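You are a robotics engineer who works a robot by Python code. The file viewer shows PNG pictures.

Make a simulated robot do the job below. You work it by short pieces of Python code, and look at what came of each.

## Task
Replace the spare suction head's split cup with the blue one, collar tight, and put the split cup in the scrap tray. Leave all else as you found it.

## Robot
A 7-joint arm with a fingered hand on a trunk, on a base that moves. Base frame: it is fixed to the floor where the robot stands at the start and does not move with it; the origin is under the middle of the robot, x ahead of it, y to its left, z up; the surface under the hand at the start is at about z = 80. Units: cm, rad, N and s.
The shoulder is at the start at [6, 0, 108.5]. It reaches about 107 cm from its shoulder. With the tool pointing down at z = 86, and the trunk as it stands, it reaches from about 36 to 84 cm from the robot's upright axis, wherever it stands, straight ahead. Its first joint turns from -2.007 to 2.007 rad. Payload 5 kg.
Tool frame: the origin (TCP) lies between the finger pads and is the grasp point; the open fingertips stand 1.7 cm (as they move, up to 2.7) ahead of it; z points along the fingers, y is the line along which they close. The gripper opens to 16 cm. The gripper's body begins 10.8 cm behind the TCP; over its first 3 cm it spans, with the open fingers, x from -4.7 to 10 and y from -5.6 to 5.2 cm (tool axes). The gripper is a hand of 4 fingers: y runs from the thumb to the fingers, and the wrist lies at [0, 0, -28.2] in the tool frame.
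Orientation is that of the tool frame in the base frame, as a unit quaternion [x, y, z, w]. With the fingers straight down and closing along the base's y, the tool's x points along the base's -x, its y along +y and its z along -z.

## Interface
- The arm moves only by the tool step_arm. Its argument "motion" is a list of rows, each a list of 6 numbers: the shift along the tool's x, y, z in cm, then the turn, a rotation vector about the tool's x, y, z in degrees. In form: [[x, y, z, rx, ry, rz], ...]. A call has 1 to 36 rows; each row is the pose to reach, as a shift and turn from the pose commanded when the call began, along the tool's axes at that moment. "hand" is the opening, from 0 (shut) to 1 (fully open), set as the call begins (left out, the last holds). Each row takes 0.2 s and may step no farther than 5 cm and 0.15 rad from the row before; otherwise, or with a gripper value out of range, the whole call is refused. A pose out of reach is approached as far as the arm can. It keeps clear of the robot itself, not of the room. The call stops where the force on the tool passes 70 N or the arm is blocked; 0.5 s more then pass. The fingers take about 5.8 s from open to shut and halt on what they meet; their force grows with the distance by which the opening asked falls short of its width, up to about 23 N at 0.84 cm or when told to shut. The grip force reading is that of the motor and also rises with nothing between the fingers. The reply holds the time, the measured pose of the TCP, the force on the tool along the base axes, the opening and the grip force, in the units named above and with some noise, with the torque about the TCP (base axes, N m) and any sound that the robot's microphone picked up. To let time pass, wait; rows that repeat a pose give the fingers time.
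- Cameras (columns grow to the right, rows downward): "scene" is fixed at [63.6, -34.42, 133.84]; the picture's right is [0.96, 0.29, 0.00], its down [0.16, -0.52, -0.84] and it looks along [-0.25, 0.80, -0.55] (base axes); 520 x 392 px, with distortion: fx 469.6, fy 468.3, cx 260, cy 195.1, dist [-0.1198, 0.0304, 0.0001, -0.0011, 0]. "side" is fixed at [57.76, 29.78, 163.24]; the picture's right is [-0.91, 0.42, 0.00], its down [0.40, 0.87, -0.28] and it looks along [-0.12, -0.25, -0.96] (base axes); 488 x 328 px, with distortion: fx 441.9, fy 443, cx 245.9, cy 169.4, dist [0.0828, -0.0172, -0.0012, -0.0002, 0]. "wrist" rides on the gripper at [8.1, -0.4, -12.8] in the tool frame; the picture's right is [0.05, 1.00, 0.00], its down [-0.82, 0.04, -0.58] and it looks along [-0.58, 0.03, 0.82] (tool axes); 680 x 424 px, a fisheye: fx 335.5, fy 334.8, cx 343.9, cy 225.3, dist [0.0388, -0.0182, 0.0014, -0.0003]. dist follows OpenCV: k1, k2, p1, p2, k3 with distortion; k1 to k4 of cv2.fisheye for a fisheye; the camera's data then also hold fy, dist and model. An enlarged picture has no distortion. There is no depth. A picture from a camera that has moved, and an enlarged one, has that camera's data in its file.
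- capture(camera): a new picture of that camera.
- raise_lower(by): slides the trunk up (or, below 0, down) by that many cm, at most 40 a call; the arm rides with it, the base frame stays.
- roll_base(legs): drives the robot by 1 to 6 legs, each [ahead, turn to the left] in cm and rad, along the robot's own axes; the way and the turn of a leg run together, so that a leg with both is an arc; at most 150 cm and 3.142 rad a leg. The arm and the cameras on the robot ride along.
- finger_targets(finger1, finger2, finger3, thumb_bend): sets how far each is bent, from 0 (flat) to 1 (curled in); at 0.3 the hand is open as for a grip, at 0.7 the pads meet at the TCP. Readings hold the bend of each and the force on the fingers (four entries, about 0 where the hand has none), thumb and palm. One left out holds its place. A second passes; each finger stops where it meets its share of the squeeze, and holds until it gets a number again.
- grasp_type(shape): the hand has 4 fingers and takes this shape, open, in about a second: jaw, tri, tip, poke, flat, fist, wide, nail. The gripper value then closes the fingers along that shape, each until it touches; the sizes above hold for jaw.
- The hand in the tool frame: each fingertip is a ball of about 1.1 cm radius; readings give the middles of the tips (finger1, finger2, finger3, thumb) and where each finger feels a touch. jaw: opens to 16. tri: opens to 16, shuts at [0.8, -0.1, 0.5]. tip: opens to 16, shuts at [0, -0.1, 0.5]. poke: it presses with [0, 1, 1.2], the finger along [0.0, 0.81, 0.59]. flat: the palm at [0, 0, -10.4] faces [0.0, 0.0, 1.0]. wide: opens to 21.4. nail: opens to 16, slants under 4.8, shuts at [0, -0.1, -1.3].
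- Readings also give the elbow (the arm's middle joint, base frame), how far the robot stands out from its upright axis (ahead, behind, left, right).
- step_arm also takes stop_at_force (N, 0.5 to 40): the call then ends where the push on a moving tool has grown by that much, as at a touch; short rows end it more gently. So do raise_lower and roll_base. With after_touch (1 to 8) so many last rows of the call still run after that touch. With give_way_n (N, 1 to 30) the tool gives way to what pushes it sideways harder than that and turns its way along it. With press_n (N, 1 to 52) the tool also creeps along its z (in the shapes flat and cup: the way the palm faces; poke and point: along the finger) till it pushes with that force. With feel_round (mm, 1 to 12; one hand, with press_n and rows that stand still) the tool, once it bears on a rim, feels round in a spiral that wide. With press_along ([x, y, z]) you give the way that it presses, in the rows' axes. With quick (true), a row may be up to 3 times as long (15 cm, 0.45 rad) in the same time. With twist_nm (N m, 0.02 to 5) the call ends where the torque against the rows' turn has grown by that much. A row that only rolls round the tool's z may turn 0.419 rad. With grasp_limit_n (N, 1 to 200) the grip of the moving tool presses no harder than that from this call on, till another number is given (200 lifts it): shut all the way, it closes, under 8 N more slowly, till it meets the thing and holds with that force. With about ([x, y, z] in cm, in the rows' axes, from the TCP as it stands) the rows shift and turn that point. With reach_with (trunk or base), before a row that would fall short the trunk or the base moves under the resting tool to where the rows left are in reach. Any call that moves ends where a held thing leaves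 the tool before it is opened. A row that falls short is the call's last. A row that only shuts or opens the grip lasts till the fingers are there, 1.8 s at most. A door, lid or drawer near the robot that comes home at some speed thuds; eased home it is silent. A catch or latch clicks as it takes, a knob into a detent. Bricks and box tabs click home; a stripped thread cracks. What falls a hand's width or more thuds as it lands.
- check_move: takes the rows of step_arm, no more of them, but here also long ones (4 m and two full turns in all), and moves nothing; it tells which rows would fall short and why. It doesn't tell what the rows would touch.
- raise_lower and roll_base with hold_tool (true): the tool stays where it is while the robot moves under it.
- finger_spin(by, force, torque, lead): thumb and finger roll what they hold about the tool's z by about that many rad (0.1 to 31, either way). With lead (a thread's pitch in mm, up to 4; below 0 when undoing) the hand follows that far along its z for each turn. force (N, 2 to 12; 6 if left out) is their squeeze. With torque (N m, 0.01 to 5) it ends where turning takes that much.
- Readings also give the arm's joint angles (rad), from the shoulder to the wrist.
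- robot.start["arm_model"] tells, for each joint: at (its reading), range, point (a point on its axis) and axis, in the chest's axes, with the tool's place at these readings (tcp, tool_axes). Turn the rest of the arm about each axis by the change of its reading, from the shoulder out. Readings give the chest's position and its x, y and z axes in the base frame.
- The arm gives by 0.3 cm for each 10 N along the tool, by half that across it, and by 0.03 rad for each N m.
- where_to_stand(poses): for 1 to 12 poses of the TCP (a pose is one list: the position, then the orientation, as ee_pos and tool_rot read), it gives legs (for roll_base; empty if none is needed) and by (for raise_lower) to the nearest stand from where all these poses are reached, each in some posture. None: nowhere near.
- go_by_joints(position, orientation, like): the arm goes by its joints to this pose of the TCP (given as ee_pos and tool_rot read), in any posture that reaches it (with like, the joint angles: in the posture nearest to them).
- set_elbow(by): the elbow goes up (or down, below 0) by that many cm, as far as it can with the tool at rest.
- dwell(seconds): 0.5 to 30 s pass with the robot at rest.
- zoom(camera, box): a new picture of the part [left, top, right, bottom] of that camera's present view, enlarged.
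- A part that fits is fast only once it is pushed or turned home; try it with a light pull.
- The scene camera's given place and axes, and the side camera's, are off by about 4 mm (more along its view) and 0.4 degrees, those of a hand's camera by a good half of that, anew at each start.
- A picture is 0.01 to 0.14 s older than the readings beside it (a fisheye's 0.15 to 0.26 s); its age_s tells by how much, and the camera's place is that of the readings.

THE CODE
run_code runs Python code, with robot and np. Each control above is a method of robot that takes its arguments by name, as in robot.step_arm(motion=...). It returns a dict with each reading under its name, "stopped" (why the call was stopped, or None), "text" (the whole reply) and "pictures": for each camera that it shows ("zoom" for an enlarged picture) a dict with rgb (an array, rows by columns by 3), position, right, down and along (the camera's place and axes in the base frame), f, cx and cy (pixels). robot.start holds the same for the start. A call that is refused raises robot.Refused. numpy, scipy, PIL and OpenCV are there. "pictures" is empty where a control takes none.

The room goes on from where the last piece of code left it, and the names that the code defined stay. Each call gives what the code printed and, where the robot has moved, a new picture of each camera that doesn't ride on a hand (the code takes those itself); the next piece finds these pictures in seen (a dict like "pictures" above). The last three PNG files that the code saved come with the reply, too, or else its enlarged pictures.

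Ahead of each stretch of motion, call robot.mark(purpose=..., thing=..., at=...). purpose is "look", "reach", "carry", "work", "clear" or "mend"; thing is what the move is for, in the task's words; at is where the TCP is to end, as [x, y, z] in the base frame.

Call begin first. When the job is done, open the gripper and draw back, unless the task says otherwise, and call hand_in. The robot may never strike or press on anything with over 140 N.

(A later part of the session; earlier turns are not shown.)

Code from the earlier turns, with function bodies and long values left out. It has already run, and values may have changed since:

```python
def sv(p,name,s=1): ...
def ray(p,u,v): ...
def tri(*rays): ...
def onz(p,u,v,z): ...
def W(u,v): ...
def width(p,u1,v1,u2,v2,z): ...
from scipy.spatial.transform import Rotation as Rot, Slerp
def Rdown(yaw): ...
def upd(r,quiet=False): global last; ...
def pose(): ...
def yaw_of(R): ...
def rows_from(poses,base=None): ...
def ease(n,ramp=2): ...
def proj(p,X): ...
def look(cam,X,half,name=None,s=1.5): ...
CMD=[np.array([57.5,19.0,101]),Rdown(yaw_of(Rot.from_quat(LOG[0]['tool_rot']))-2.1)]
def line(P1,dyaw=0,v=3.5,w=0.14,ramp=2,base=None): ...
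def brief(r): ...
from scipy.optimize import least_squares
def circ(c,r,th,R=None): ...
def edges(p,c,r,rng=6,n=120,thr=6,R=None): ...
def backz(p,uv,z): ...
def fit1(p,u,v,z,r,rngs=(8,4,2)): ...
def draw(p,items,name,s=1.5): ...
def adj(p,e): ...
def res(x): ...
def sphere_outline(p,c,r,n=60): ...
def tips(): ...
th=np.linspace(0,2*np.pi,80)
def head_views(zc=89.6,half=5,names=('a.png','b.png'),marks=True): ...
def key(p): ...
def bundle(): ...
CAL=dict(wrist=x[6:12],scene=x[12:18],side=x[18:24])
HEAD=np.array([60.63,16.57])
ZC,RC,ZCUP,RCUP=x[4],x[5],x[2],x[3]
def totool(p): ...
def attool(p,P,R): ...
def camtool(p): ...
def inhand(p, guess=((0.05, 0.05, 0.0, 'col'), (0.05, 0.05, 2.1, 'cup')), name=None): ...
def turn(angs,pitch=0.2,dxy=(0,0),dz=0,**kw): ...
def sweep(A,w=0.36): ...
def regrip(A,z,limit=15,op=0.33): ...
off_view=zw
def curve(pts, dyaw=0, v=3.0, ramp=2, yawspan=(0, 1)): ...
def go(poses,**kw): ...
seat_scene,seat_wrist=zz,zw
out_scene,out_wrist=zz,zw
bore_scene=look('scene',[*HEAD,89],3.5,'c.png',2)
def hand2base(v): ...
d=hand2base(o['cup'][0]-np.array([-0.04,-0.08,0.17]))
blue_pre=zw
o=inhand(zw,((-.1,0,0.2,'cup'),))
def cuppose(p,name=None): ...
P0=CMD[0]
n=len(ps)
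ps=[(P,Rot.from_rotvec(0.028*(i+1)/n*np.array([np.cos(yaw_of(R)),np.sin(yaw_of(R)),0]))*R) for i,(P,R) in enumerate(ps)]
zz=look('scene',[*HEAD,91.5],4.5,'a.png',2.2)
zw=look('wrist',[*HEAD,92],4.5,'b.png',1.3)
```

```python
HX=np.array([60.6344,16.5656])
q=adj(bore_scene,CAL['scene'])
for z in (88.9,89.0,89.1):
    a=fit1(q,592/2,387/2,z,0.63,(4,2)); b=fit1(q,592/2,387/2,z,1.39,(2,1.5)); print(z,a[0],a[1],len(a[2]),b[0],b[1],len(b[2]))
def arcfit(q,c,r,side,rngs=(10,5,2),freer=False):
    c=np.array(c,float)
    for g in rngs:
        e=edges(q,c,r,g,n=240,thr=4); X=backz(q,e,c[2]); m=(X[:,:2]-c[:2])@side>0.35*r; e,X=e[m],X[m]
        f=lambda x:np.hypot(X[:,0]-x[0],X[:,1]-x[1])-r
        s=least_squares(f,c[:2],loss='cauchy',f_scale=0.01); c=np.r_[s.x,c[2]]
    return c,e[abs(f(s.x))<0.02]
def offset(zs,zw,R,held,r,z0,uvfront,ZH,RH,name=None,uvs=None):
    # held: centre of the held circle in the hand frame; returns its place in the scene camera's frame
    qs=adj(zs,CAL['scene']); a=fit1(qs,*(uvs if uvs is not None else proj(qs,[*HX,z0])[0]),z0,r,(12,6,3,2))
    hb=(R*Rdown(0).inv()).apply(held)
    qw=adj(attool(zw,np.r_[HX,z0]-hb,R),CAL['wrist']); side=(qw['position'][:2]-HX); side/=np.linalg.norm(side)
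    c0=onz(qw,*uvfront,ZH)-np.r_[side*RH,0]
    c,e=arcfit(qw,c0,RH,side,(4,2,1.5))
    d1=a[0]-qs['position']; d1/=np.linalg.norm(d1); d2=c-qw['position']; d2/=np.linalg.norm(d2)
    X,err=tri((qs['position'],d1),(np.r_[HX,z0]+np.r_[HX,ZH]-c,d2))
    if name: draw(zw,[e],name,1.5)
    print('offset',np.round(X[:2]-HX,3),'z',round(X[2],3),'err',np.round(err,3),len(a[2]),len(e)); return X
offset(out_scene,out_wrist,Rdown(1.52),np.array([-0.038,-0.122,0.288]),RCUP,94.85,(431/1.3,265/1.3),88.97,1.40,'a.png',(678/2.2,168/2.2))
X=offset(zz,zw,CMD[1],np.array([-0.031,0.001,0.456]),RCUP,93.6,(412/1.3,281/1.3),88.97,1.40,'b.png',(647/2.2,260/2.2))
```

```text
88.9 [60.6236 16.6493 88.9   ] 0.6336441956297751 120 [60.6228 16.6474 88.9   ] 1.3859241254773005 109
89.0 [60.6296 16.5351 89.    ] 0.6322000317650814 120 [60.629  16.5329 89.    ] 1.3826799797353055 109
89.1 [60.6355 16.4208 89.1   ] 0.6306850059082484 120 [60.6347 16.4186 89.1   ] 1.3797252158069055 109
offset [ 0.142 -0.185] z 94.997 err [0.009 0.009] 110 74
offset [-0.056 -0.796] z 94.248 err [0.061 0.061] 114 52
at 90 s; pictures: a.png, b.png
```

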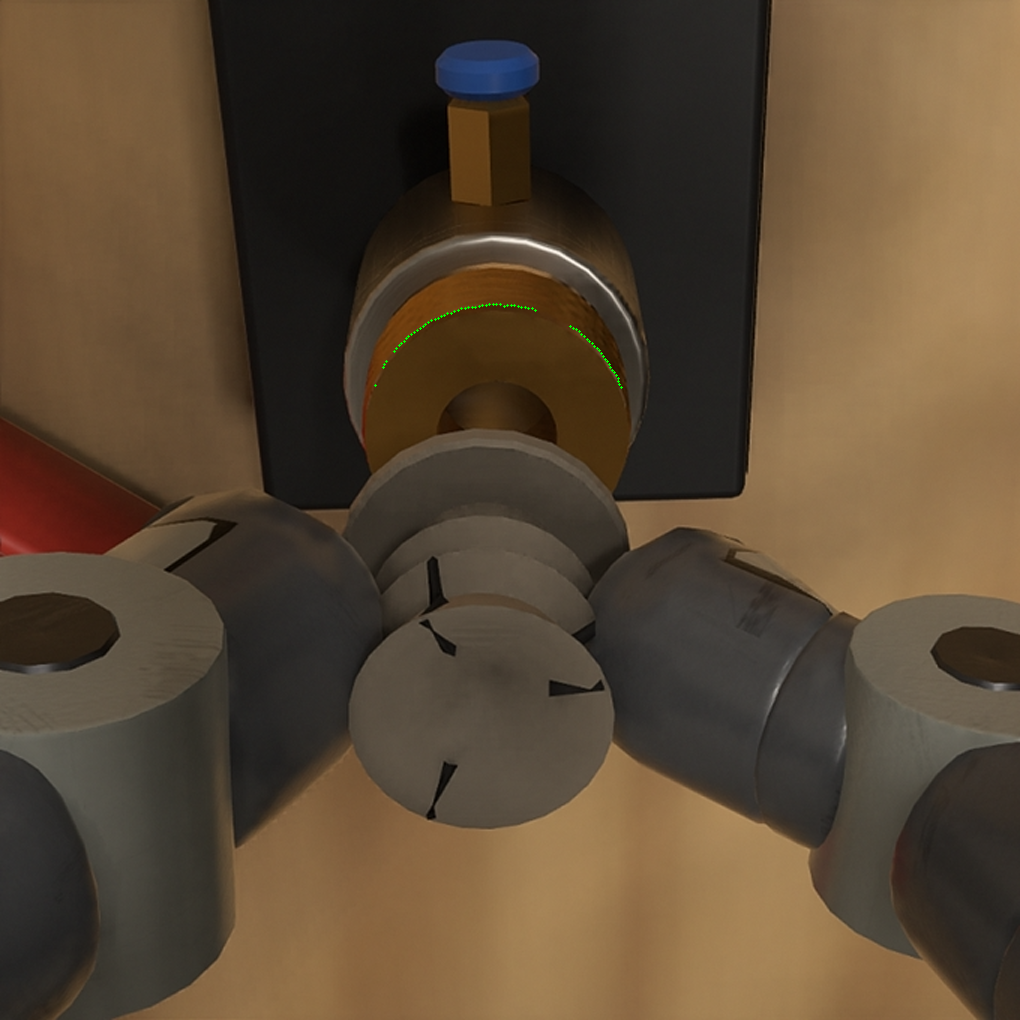

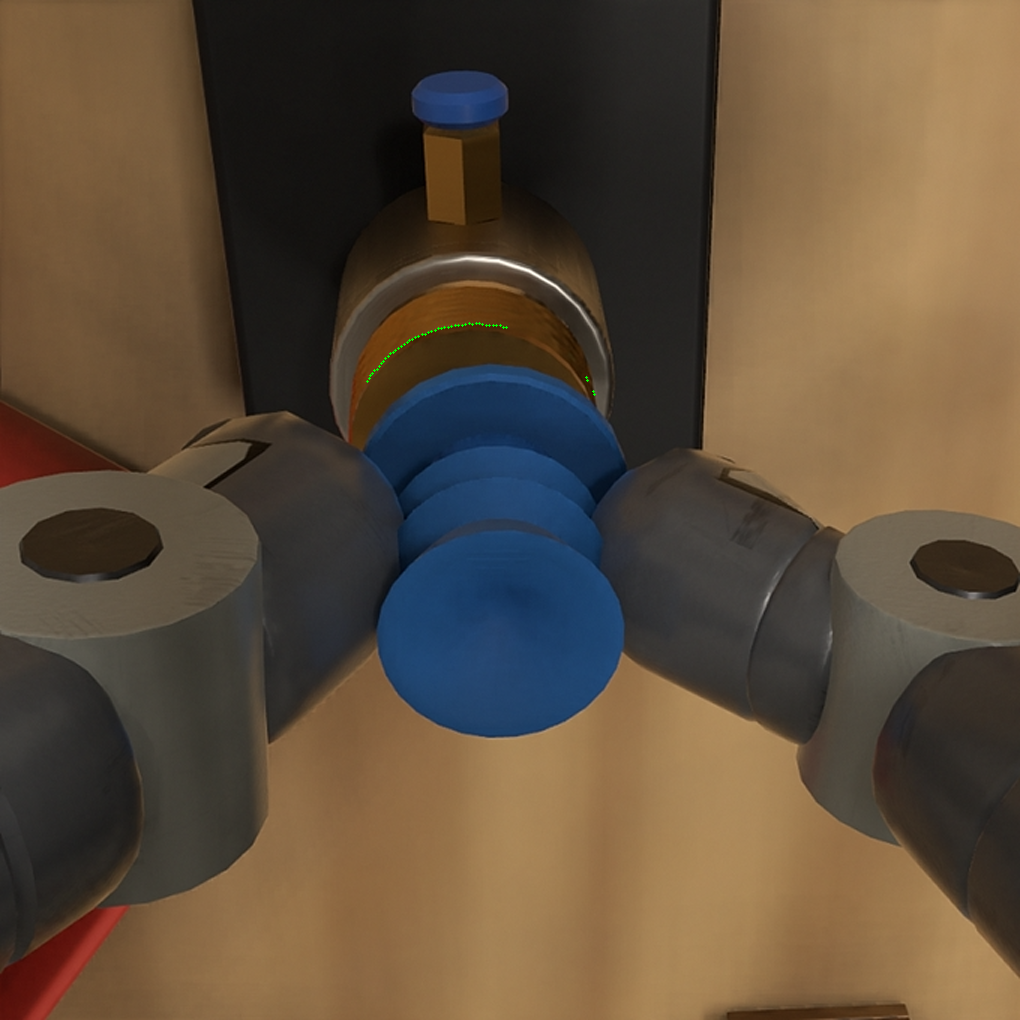

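```python
zw_old=zw
zz=look('scene',[*HEAD,91.5],4.5,'a.png',2.2); zw=look('wrist',[*HEAD,92],4.5,'b.png',1.3); cuppose(zw);
print(zw['age_s'],zw['position'],zw_old['position'],zw['f'],zw_old['f'],np.abs(zw['rgb'].astype(float)-zw_old['rgb']).mean())
```

```text
top [-0.03   0.001  0.455] flange [-0.016 -0.067 -2.205] lean [ 0.014 -0.068 -2.66 ] 99
0.259 [ 61.03   8.54 105.89] [ 61.03   8.54 105.89] 1132.5 1132.5 5.173198529411764
at 90 s; pictures: a.png, b.png
```

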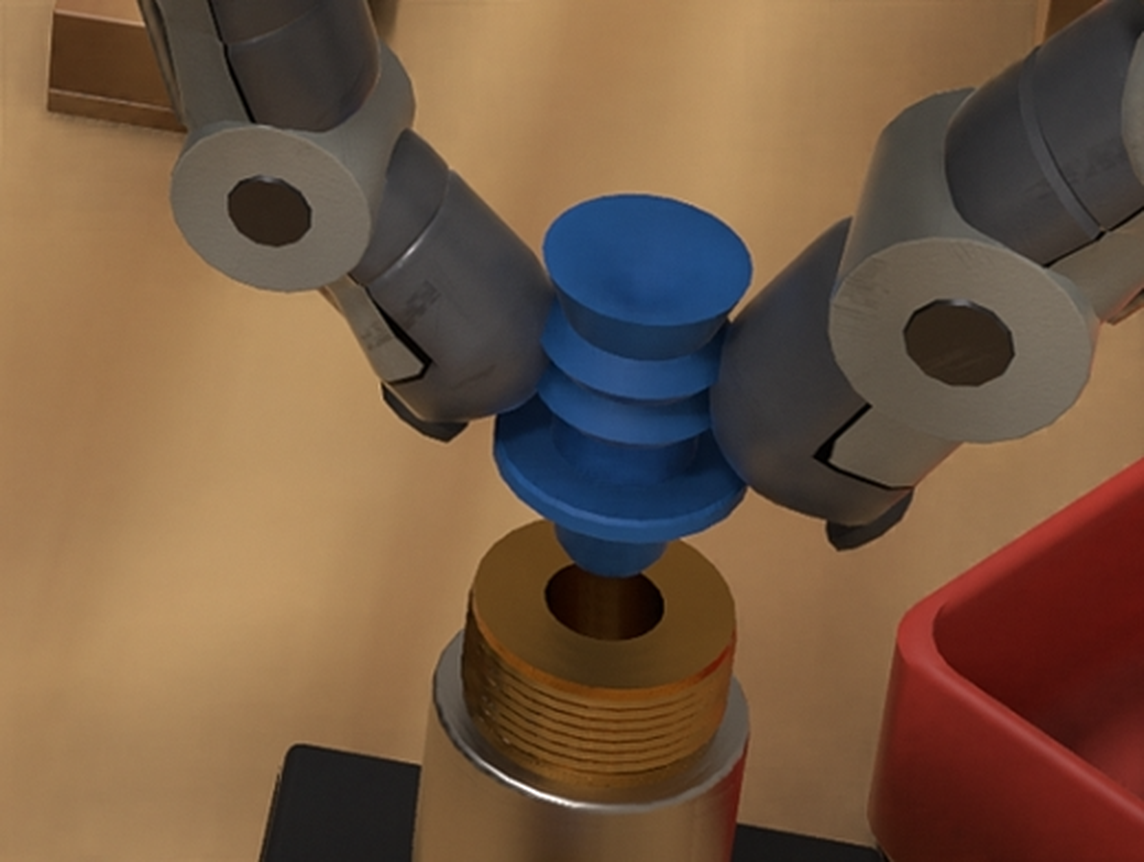

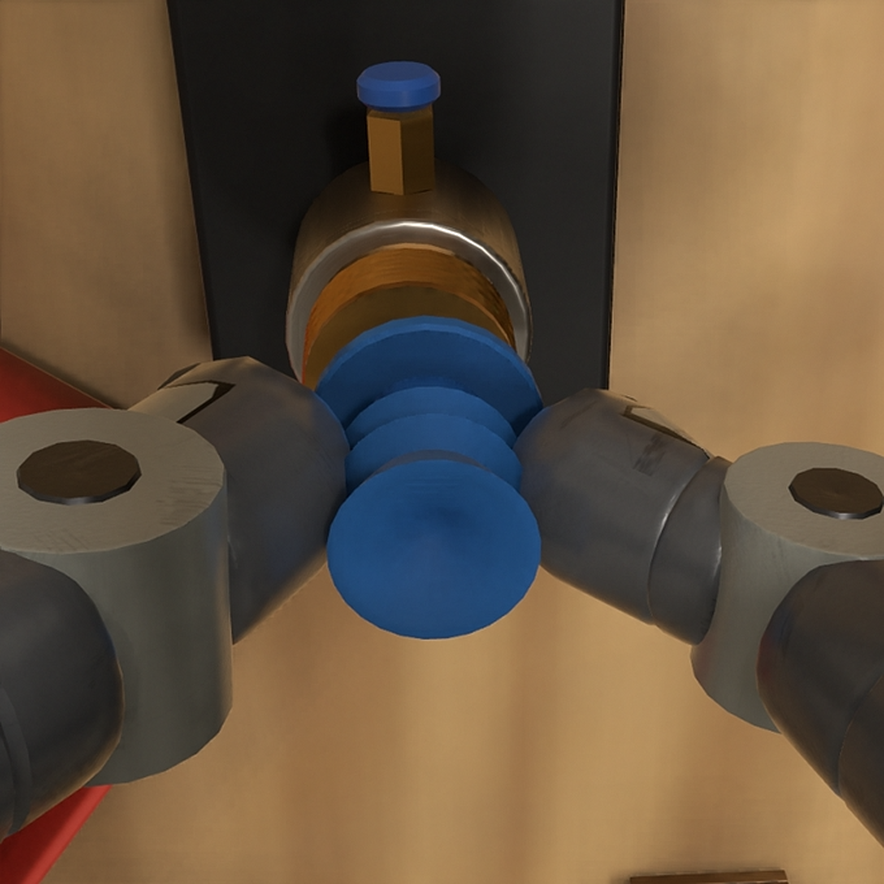

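```python
upd(robot.dwell(seconds=0.5))
zz=look('scene',[*HEAD,91.5],4.5,'a.png',2.2); zw=look('wrist',[*HEAD,92],4.5,'b.png',1.3); cuppose(zw);
print(zw['age_s'],zw['position'],zw['f'],zw['cx'],zw['cy'],zw_old['cx'],zw_old['cy'],out_wrist['f'],out_wrist['position'])
```

```text
time: 90.3
ee_pos: [60.62, 16.43, 93.25]
tool_rot: [-0.689, 0.725, 0.011, -0.007]
ft_force: [0.0, 0.4, 0.2]
mean force: [-0.05, -0.27, 0.16]
ft_torque: [-0.03, -0.04, -0.01]
opening: 1.64
grip_force: 9.1
finger forces: [0.1, 8.5, 0.0, 0.0, 8.5, 0.1]
fingertips: [[3.01, 9.71, 0.4], [0.07, 1.8, 0.62], [-2.95, 9.46, 0.42], [0.0, -2.03, 0.37]]
touch: [-, [0.11, 0.93, 0.55], -, [-0.07, -1.1, 0.48]]
joint angles: [0.328, 0.695, 0.873, 1.635, -0.925, 1.306, -2.759]
top [-0.029 -0.001  0.441] flange [-0.013 -0.072 -2.219] lean [ 0.015 -0.071 -2.66 ] 98
0.236 [ 60.92   8.43 106.  ] 1139.2 349.0 461.5 339.4 462.5 1228.5 [ 60.66   8.58 107.43]
at 90 s; pictures: scene, side, a.png, b.png
```

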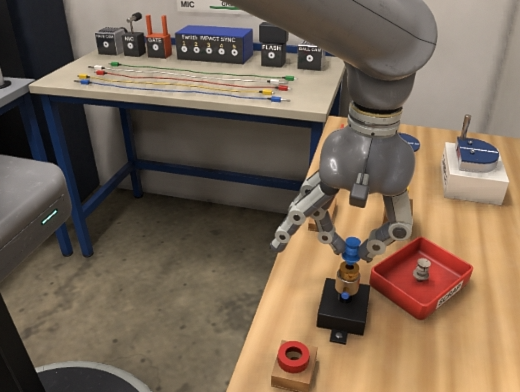

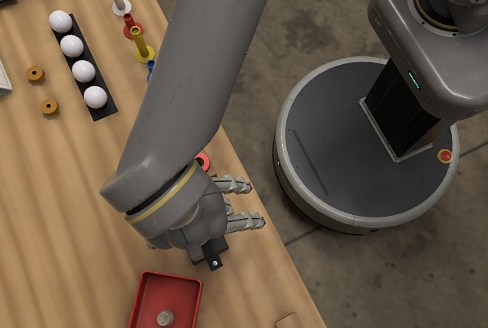

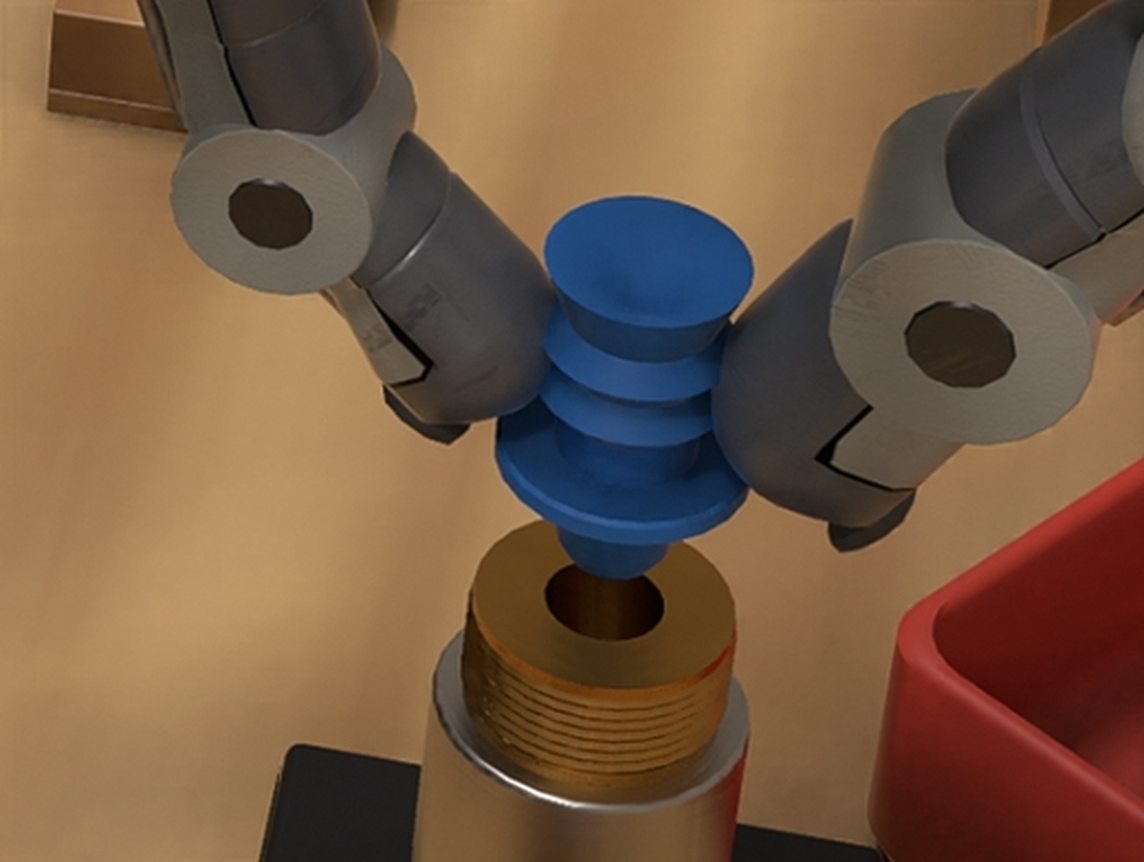

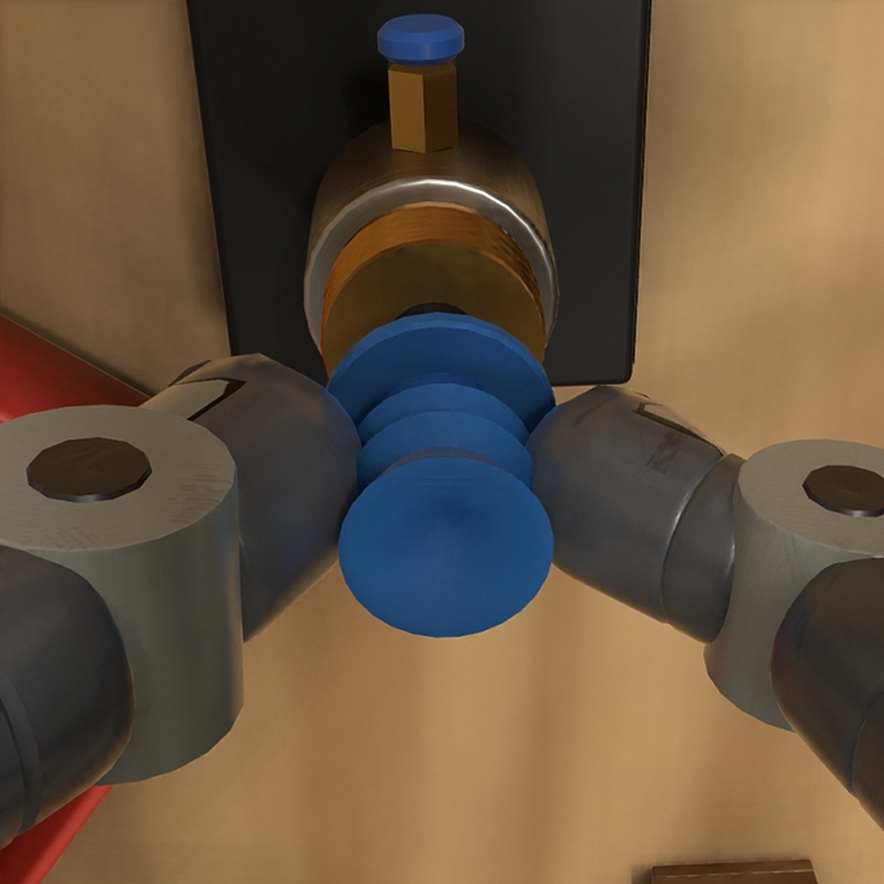

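```python
X=offset(zz,zw,CMD[1],np.array([-0.029,-0.001,0.448]),RCUP,93.6,(432/1.3,239/1.3),88.97,1.385,'b.png',(649/2.2,262/2.2))
# cross-check: stem's lower rim and flange in the scene picture, drawn for an upright cup on the axis
q=adj(zz,CAL['scene'])
a=fit1(q,649/2.2,262/2.2,93.6,RCUP); d=a[0]-q['position']; T=q['position']+d*(HX[1]-q['position'][1])/d[1]; print('top if on the axis in y',T,a[1])
draw(zz,[proj(q,circ(T+[0,0,-h],r,th)) for h,r in ((0,RCUP),(2.68,1.36),(3.85,0.55))],'a.png',2.5)
# wrist: head body shoulder / thread base as seen, versus the seated reference
for p,R,zt in ((seat_wrist,Rdown(1.52),91.72-0.228),(zw,CMD[1],T[2]-0.448)):
    qw=adj(attool(p,np.r_[HX,zt],R),CAL['wrist']); side=(qw['position'][:2]-HX); side/=np.linalg.norm(side)
    c,e=arcfit(qw,np.r_[HX,87.75],1.45,side,(9,4,2)); print(c[:2]-HX,len(e))
    draw(p,[e],'c.png' if p is zw else 'd.png',1.5)
```

```text
offset [-0.022  0.03 ] z 93.585 err [0.002 0.002] 118 69
top if on the axis in y [60.6123 16.5656 93.6079] 1.070838762052019
[0.0517 0.024 ] 84
[0.0228 0.0655] 86
at 90 s; pictures: a.png, d.png, c.png
```

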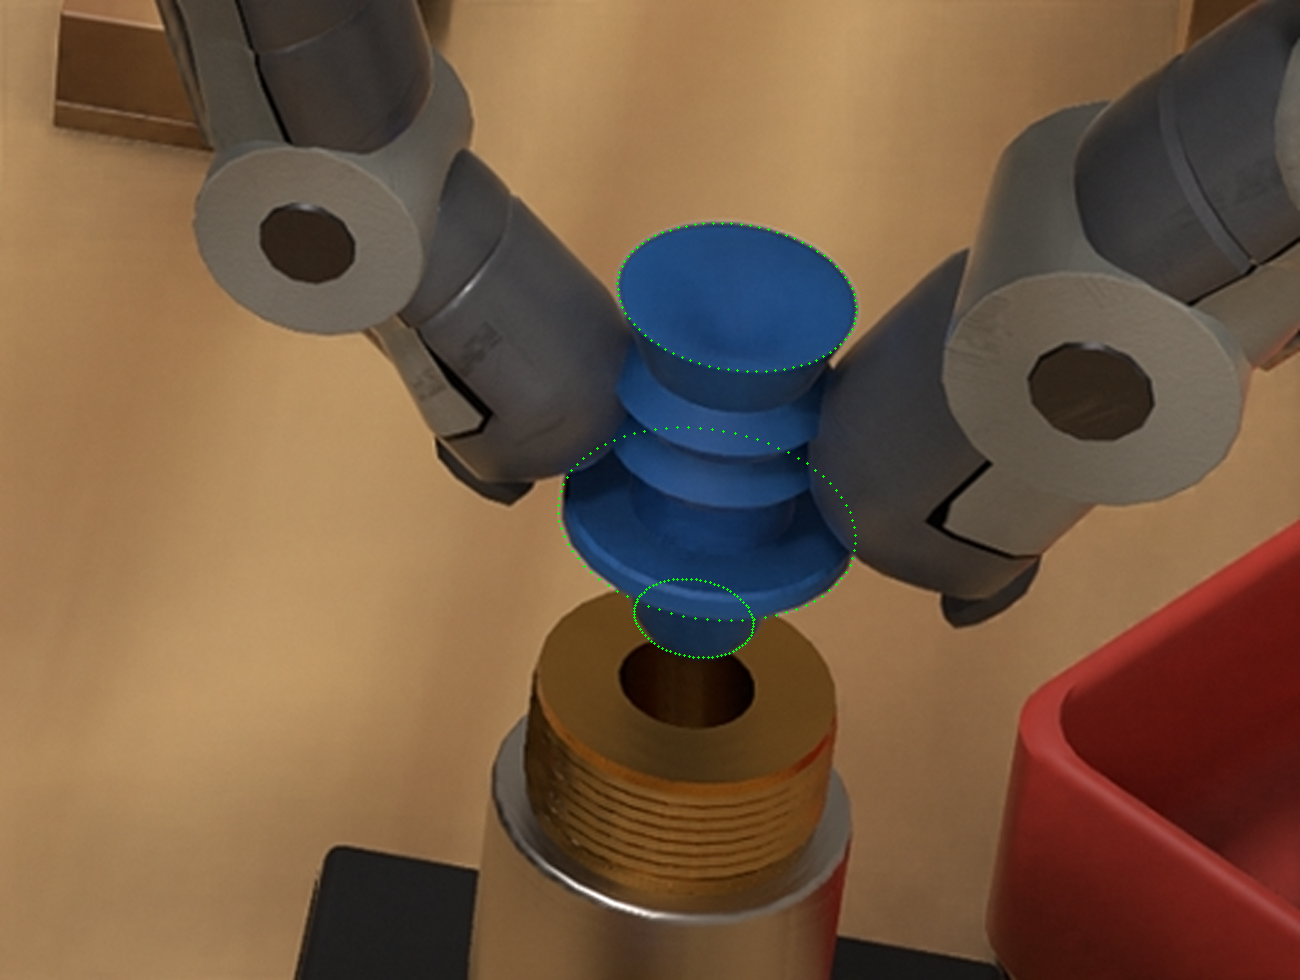

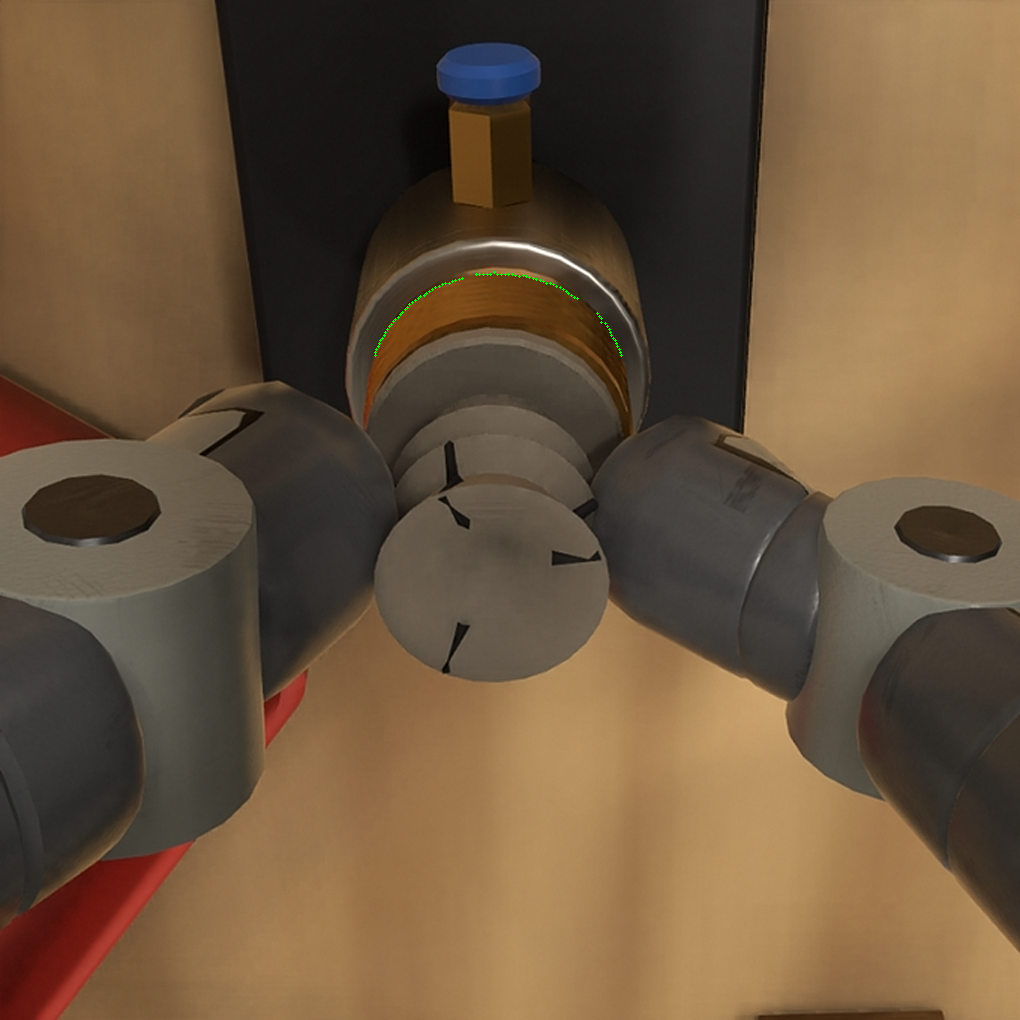

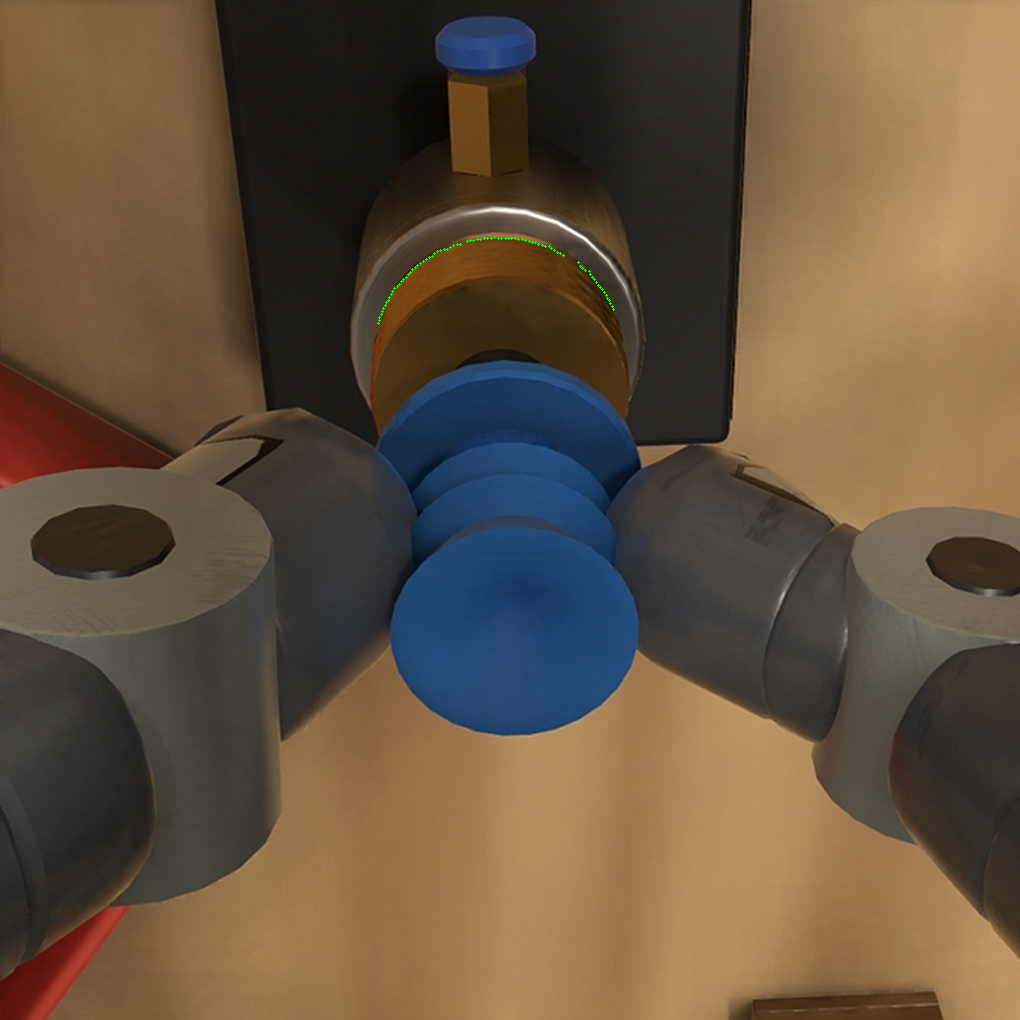

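```python
P0,R0=CMD
go([(P0+[0,0,-z],R0) for z in (0.25,0.5,0.7,0.85,1.0,1.2,1.4,1.6,1.75,1.88,1.98,2.08)],stop_at_force=2.5)
zz=look('scene',[*HEAD,90.5],4.5,'a.png',2.2); zw=look('wrist',[*HEAD,91],4.5,'b.png',1.3); cuppose(zw);
def cuptop_scene(zz,z0=91.7,r=RCUP):
    q=adj(zz,CAL['scene']); a=fit1(q,*proj(q,[*HX,z0])[0],z0,r,(12,6,3,2)); d=a[0]-q['position']; T=q['position']+d*(HX[1]-q['position'][1])/d[1]; print('top if on the axis in y',T,a[1],len(a[2])); return T
cuptop_scene(zz);
```

```text
time: 92.9
ee_pos: [60.53, 16.62, 91.28]
tool_rot: [-0.689, 0.725, 0.011, -0.007]
ft_force: [0.0, -1.5, 0.3]
ft_torque: [-0.02, 0.01, 0.0]
opening: 1.61
grip_force: 8.6
finger forces: [0.0, 8.8, 0.1, 0.1, 8.9, 0.1]
fingertips: [[3.01, 9.71, 0.4], [0.07, 1.8, 0.62], [-2.95, 9.46, 0.42], [0.0, -2.03, 0.37]]
touch: [-, [0.18, 1.03, 0.66], -, [-0.07, -0.96, 0.38]]
joint angles: [0.318, 0.721, 0.857, 1.651, -0.934, 1.264, -2.728]
joints allow a turn about the tool's z of: [6.283, -0.349]
cmd [60.68 16.72 91.22] meas-cmd [-0.15 -0.1   0.06] tool z [-0.0253  0.0063 -0.9997] yaw 1.52
top [-0.037  0.003  0.459] flange [-0.023 -0.058 -2.201] lean [ 0.014 -0.061 -2.66 ] 83
top if on the axis in y [60.5838 16.5656 91.6734] 1.0643333411447826 117
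at 93 s; pictures: scene, side, a.png, b.png
```

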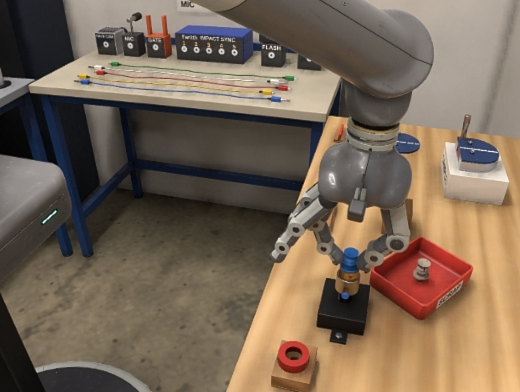

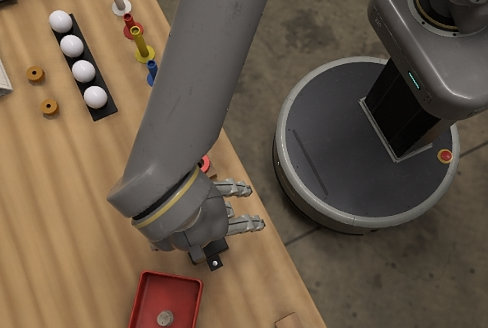

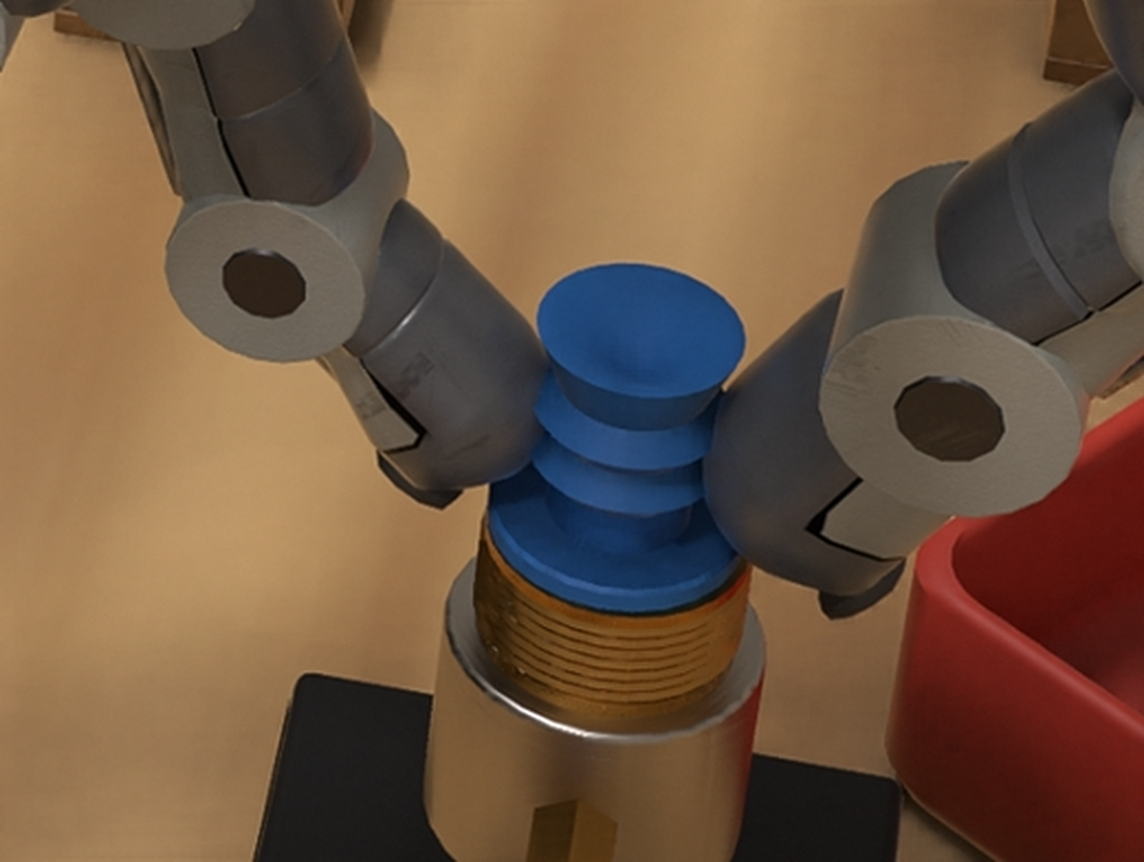

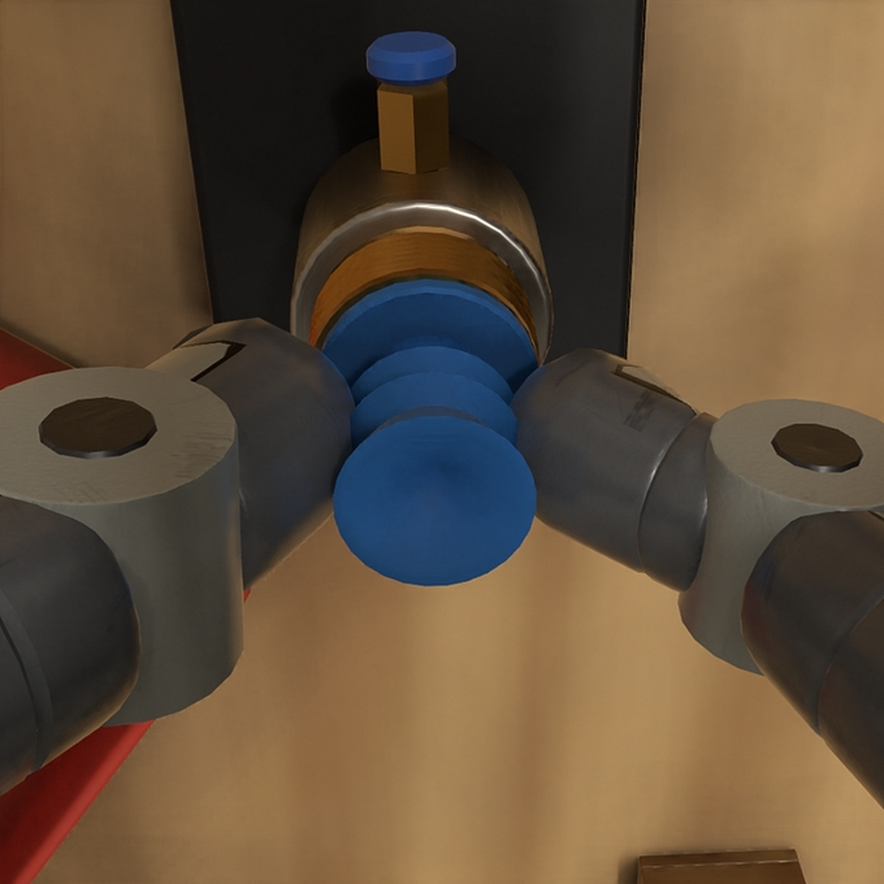

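```python
robot.mark(purpose='clear',thing='blue cup',at=[60.6,16.55,93.6])
P0,R0=CMD
go([(P0,R0)]+[(P0+[0,0,z],Slerp([0,1],Rot.concatenate([R0,Rdown(1.52)]))(t)) for z,t in ((0.4,0.1),(1.3,0.5),(2.5,1))],hand=0.33)
robot.mark(purpose='reach',thing='collar',at=[55.75,3.87,83.9])
go(curve([[59.0,12,93.7],[56.1,4.7,89.5],[55.78,4.02,86.3],[55.78,4.02,84.7]],0,v=2.8,ramp=4))
zz=look('scene',[56,3.9,83],5,'a.png',2.2); zw=look('wrist',[56,3.9,83],5,'b.png',1.3); o=inhand(zw,((-.1,0,-0.9,'col'),));
zs=look('side',[*HEAD,90],4,'c.png',2)
```

```text
time: 95.2
ee_pos: [60.71, 16.58, 93.68]
tool_rot: [-0.689, 0.725, 0.001, 0.0]
ft_force: [0.3, -0.7, 0.0]
ft_torque: [0.03, 0.0, 0.02]
opening: 5.1
grip_force: 0.1
finger forces: [0.0, 0.0, 0.0, 0.0, 0.1, 0.1]
fingertips: [[2.88, 12.33, -1.23], [0.05, 3.65, 0.67], [-2.96, 12.38, -1.46], [-0.01, -3.97, 0.4]]
joint angles: [0.33, 0.672, 0.873, 1.656, -0.923, 1.278, -2.737]
joints allow a turn about the tool's z of: [6.283, -0.349]
cmd [60.68 16.72 93.72] meas-cmd [ 0.03 -0.14 -0.04] tool z [-0.0014  0.0014 -1.    ] yaw 1.52
time: 97.8
ee_pos: [55.74, 3.91, 84.6]
tool_rot: [-0.689, 0.725, 0.0, 0.001]
ft_force: [0.1, -0.6, -0.4]
ft_torque: [0.01, 0.0, -0.01]
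opening: 5.14
grip_force: 0.0
finger forces: [0.0, 0.0, 0.1, 0.0, 0.0, 0.1]
fingertips: [[2.88, 12.33, -1.23], [0.05, 3.65, 0.67], [-2.96, 12.38, -1.46], [-0.01, -3.97, 0.4]]
joint angles: [0.595, 0.665, 0.834, 1.958, -0.925, 0.958, -2.728]
joints allow a turn about the tool's z of: [6.283, -0.349]
cmd [55.78  4.02 84.7 ] meas-cmd [-0.04 -0.11 -0.1 ] tool z [ 0.0014  0.0014 -1.    ] yaw 1.52
col at plane [-0.161 -0.061 -0.9  ] r 2.013 80 scaled [ 0.006 -0.054 -1.188]
at 98 s; pictures: scene, side, a.png, b.png, c.png
```

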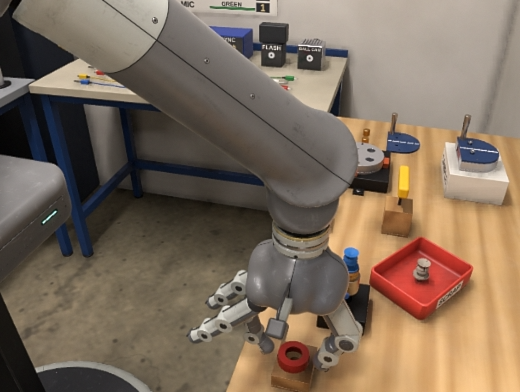

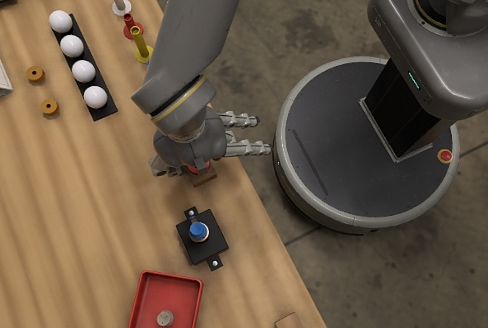

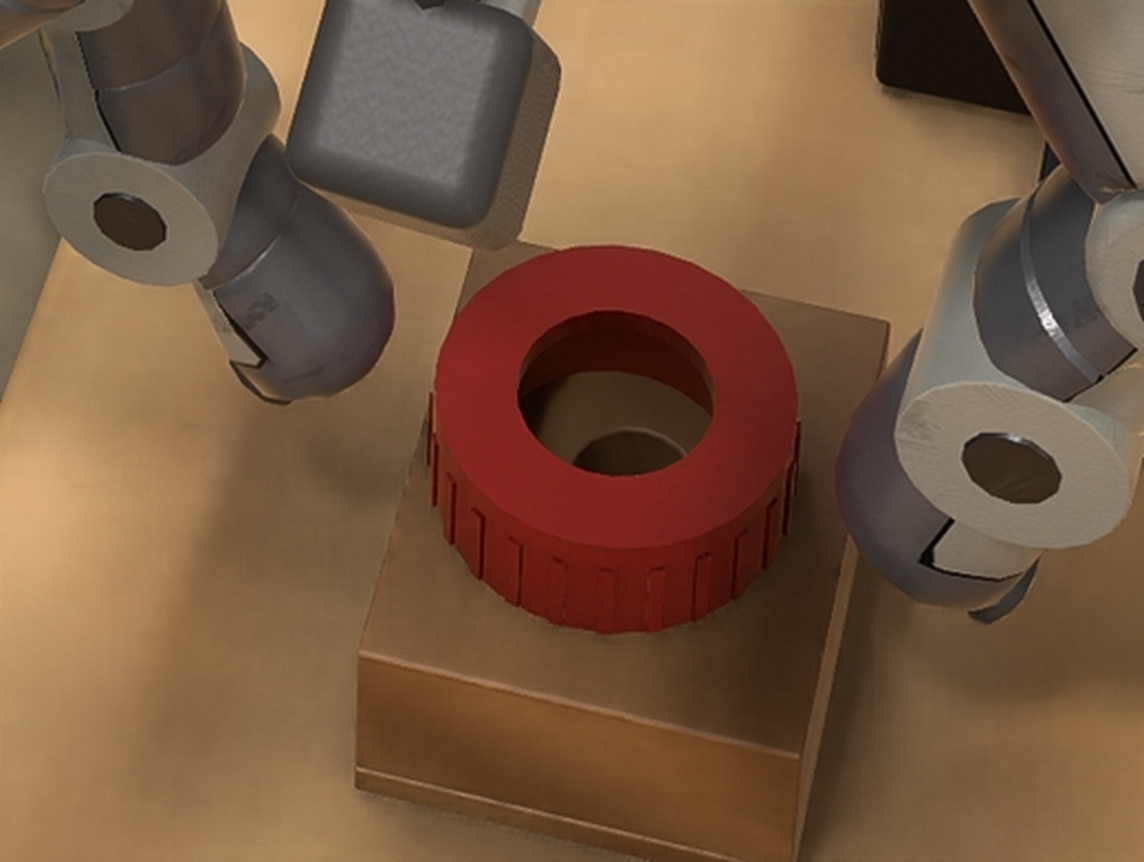

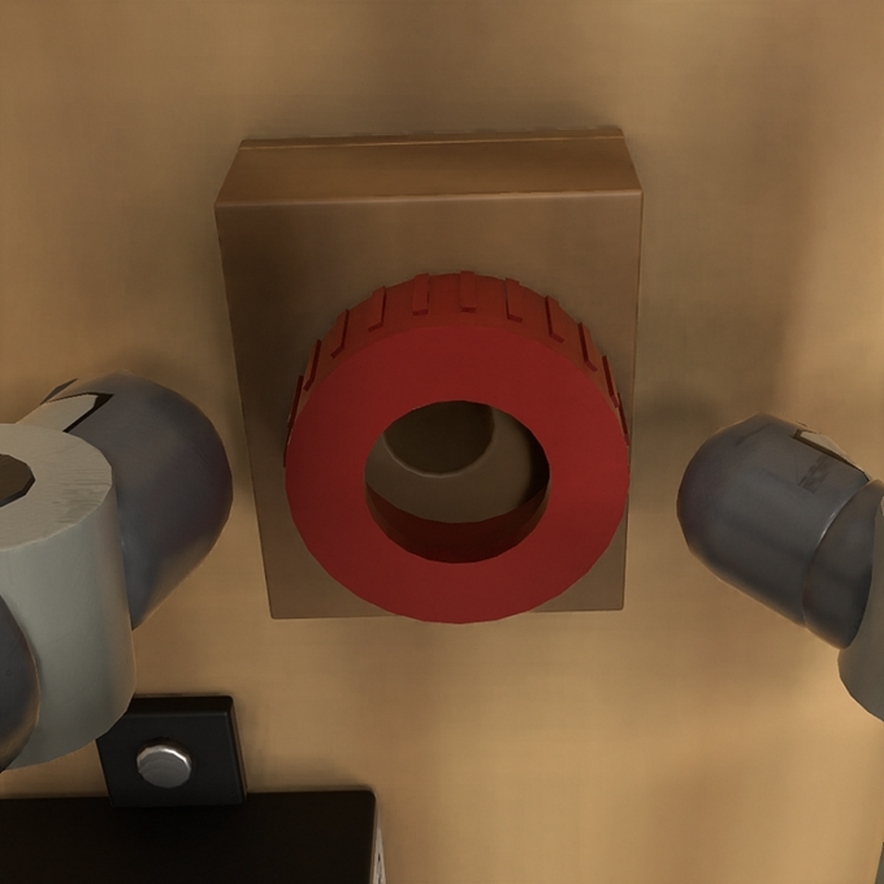

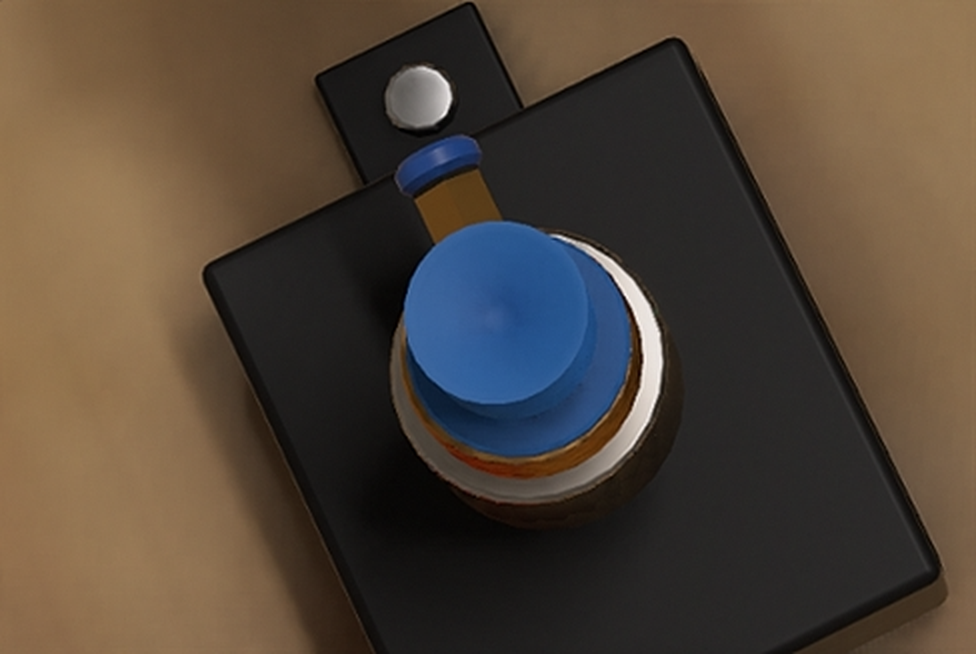

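```python
P0,R0=CMD
go([(P0+[0.02,0,-z],R0) for z in (0.45,0.8,0.8,0.8,0.8)],hand=0.0,grasp_limit_n=12)
zz=look('scene',[56,3.9,83],5,'a.png',2.2); zw=look('wrist',[56,3.9,83],5,'b.png',1.3); o=inhand(zw,((-.1,0,-0.2,'col'),));
def colpose(p,z0=-0.1,name=None):
    q=adj(attool(p,np.zeros(3),Rdown(0)),CAL['wrist'])
    a=fit1(q,*proj(q,[-.04,-.02,z0])[0],z0,RC,rngs=(14,8,4,2)); c=q['position']+(a[0]-q['position'])*RC/a[1]
    x=np.r_[c,0,0,1.125]
    for g in (4,2,1.5):
        R=Rot.from_rotvec([x[3],x[4],0]); E=[edges(q,x[:3],RC,g,n=240,thr=5,R=R),edges(q,x[:3],x[5],g,n=160,thr=5,R=R)]
        def f(x):
            n=Rot.from_rotvec([x[3],x[4],0]).apply([0,0,1]); out=[]
            for e,r in zip(E,(RC,x[5])):
                d=q['along']+np.outer((e[:,0]-q['cx'])/q['f'],q['right'])+np.outer((e[:,1]-q['cy'])/q['f'],q['down'])
                X=q['position']+d*(((x[:3]-q['position'])@n)/(d@n))[:,None]; out.append(np.linalg.norm(X-x[:3],axis=1)-r)
            return np.concatenate(out)
        x=least_squares(f,x,loss='cauchy',f_scale=0.006).x
    if name: draw(p,E,name,1.5)
    print('collar centre',np.round(x[:3],3),'tilt',np.round(x[3:5],4),'hole r',round(x[5],3)); return x
colpose(zw,-0.2,'c.png'); colpose(off_view,0.08);
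```

```text
time: 99.3
ee_pos: [55.77, 3.87, 83.95]
tool_rot: [-0.689, 0.725, 0.0, 0.001]
ft_force: [0.0, 1.1, 1.7]
mean force: [1.37, -0.31, 1.82]
ft_torque: [-0.01, -0.04, 0.03]
opening: 3.65
grip_force: 11.9
finger forces: [0.0, 10.8, 0.0, 0.0, 12.4, 0.0]
fingertips: [[2.98, 10.88, -0.18], [0.05, 2.73, 0.63], [-3.02, 11.41, -0.54], [0.02, -3.09, 0.38]]
touch: [-, [0.14, 2.01, 0.63], -, [-0.02, -2.16, 0.52]]
joint angles: [0.586, 0.675, 0.824, 1.962, -0.935, 0.941, -2.712]
joints allow a turn about the tool's z of: [6.283, -0.349]
cmd [55.8   4.02 83.9 ] meas-cmd [-0.03 -0.15  0.05] tool z [ 0.0014  0.0014 -1.    ] yaw 1.52
col at plane [ 0.031 -0.118 -0.2  ] r 2.059 85 scaled [ 0.019 -0.119 -0.181]
collar centre [ 0.023 -0.122 -0.183] tilt [0.0035 0.002 ] hole r 1.125
collar centre [-0.025 -0.019  0.067] tilt [-0.0032 -0.0023] hole r 1.126
at 99 s; pictures: scene, side, a.png, b.png, c.png
```

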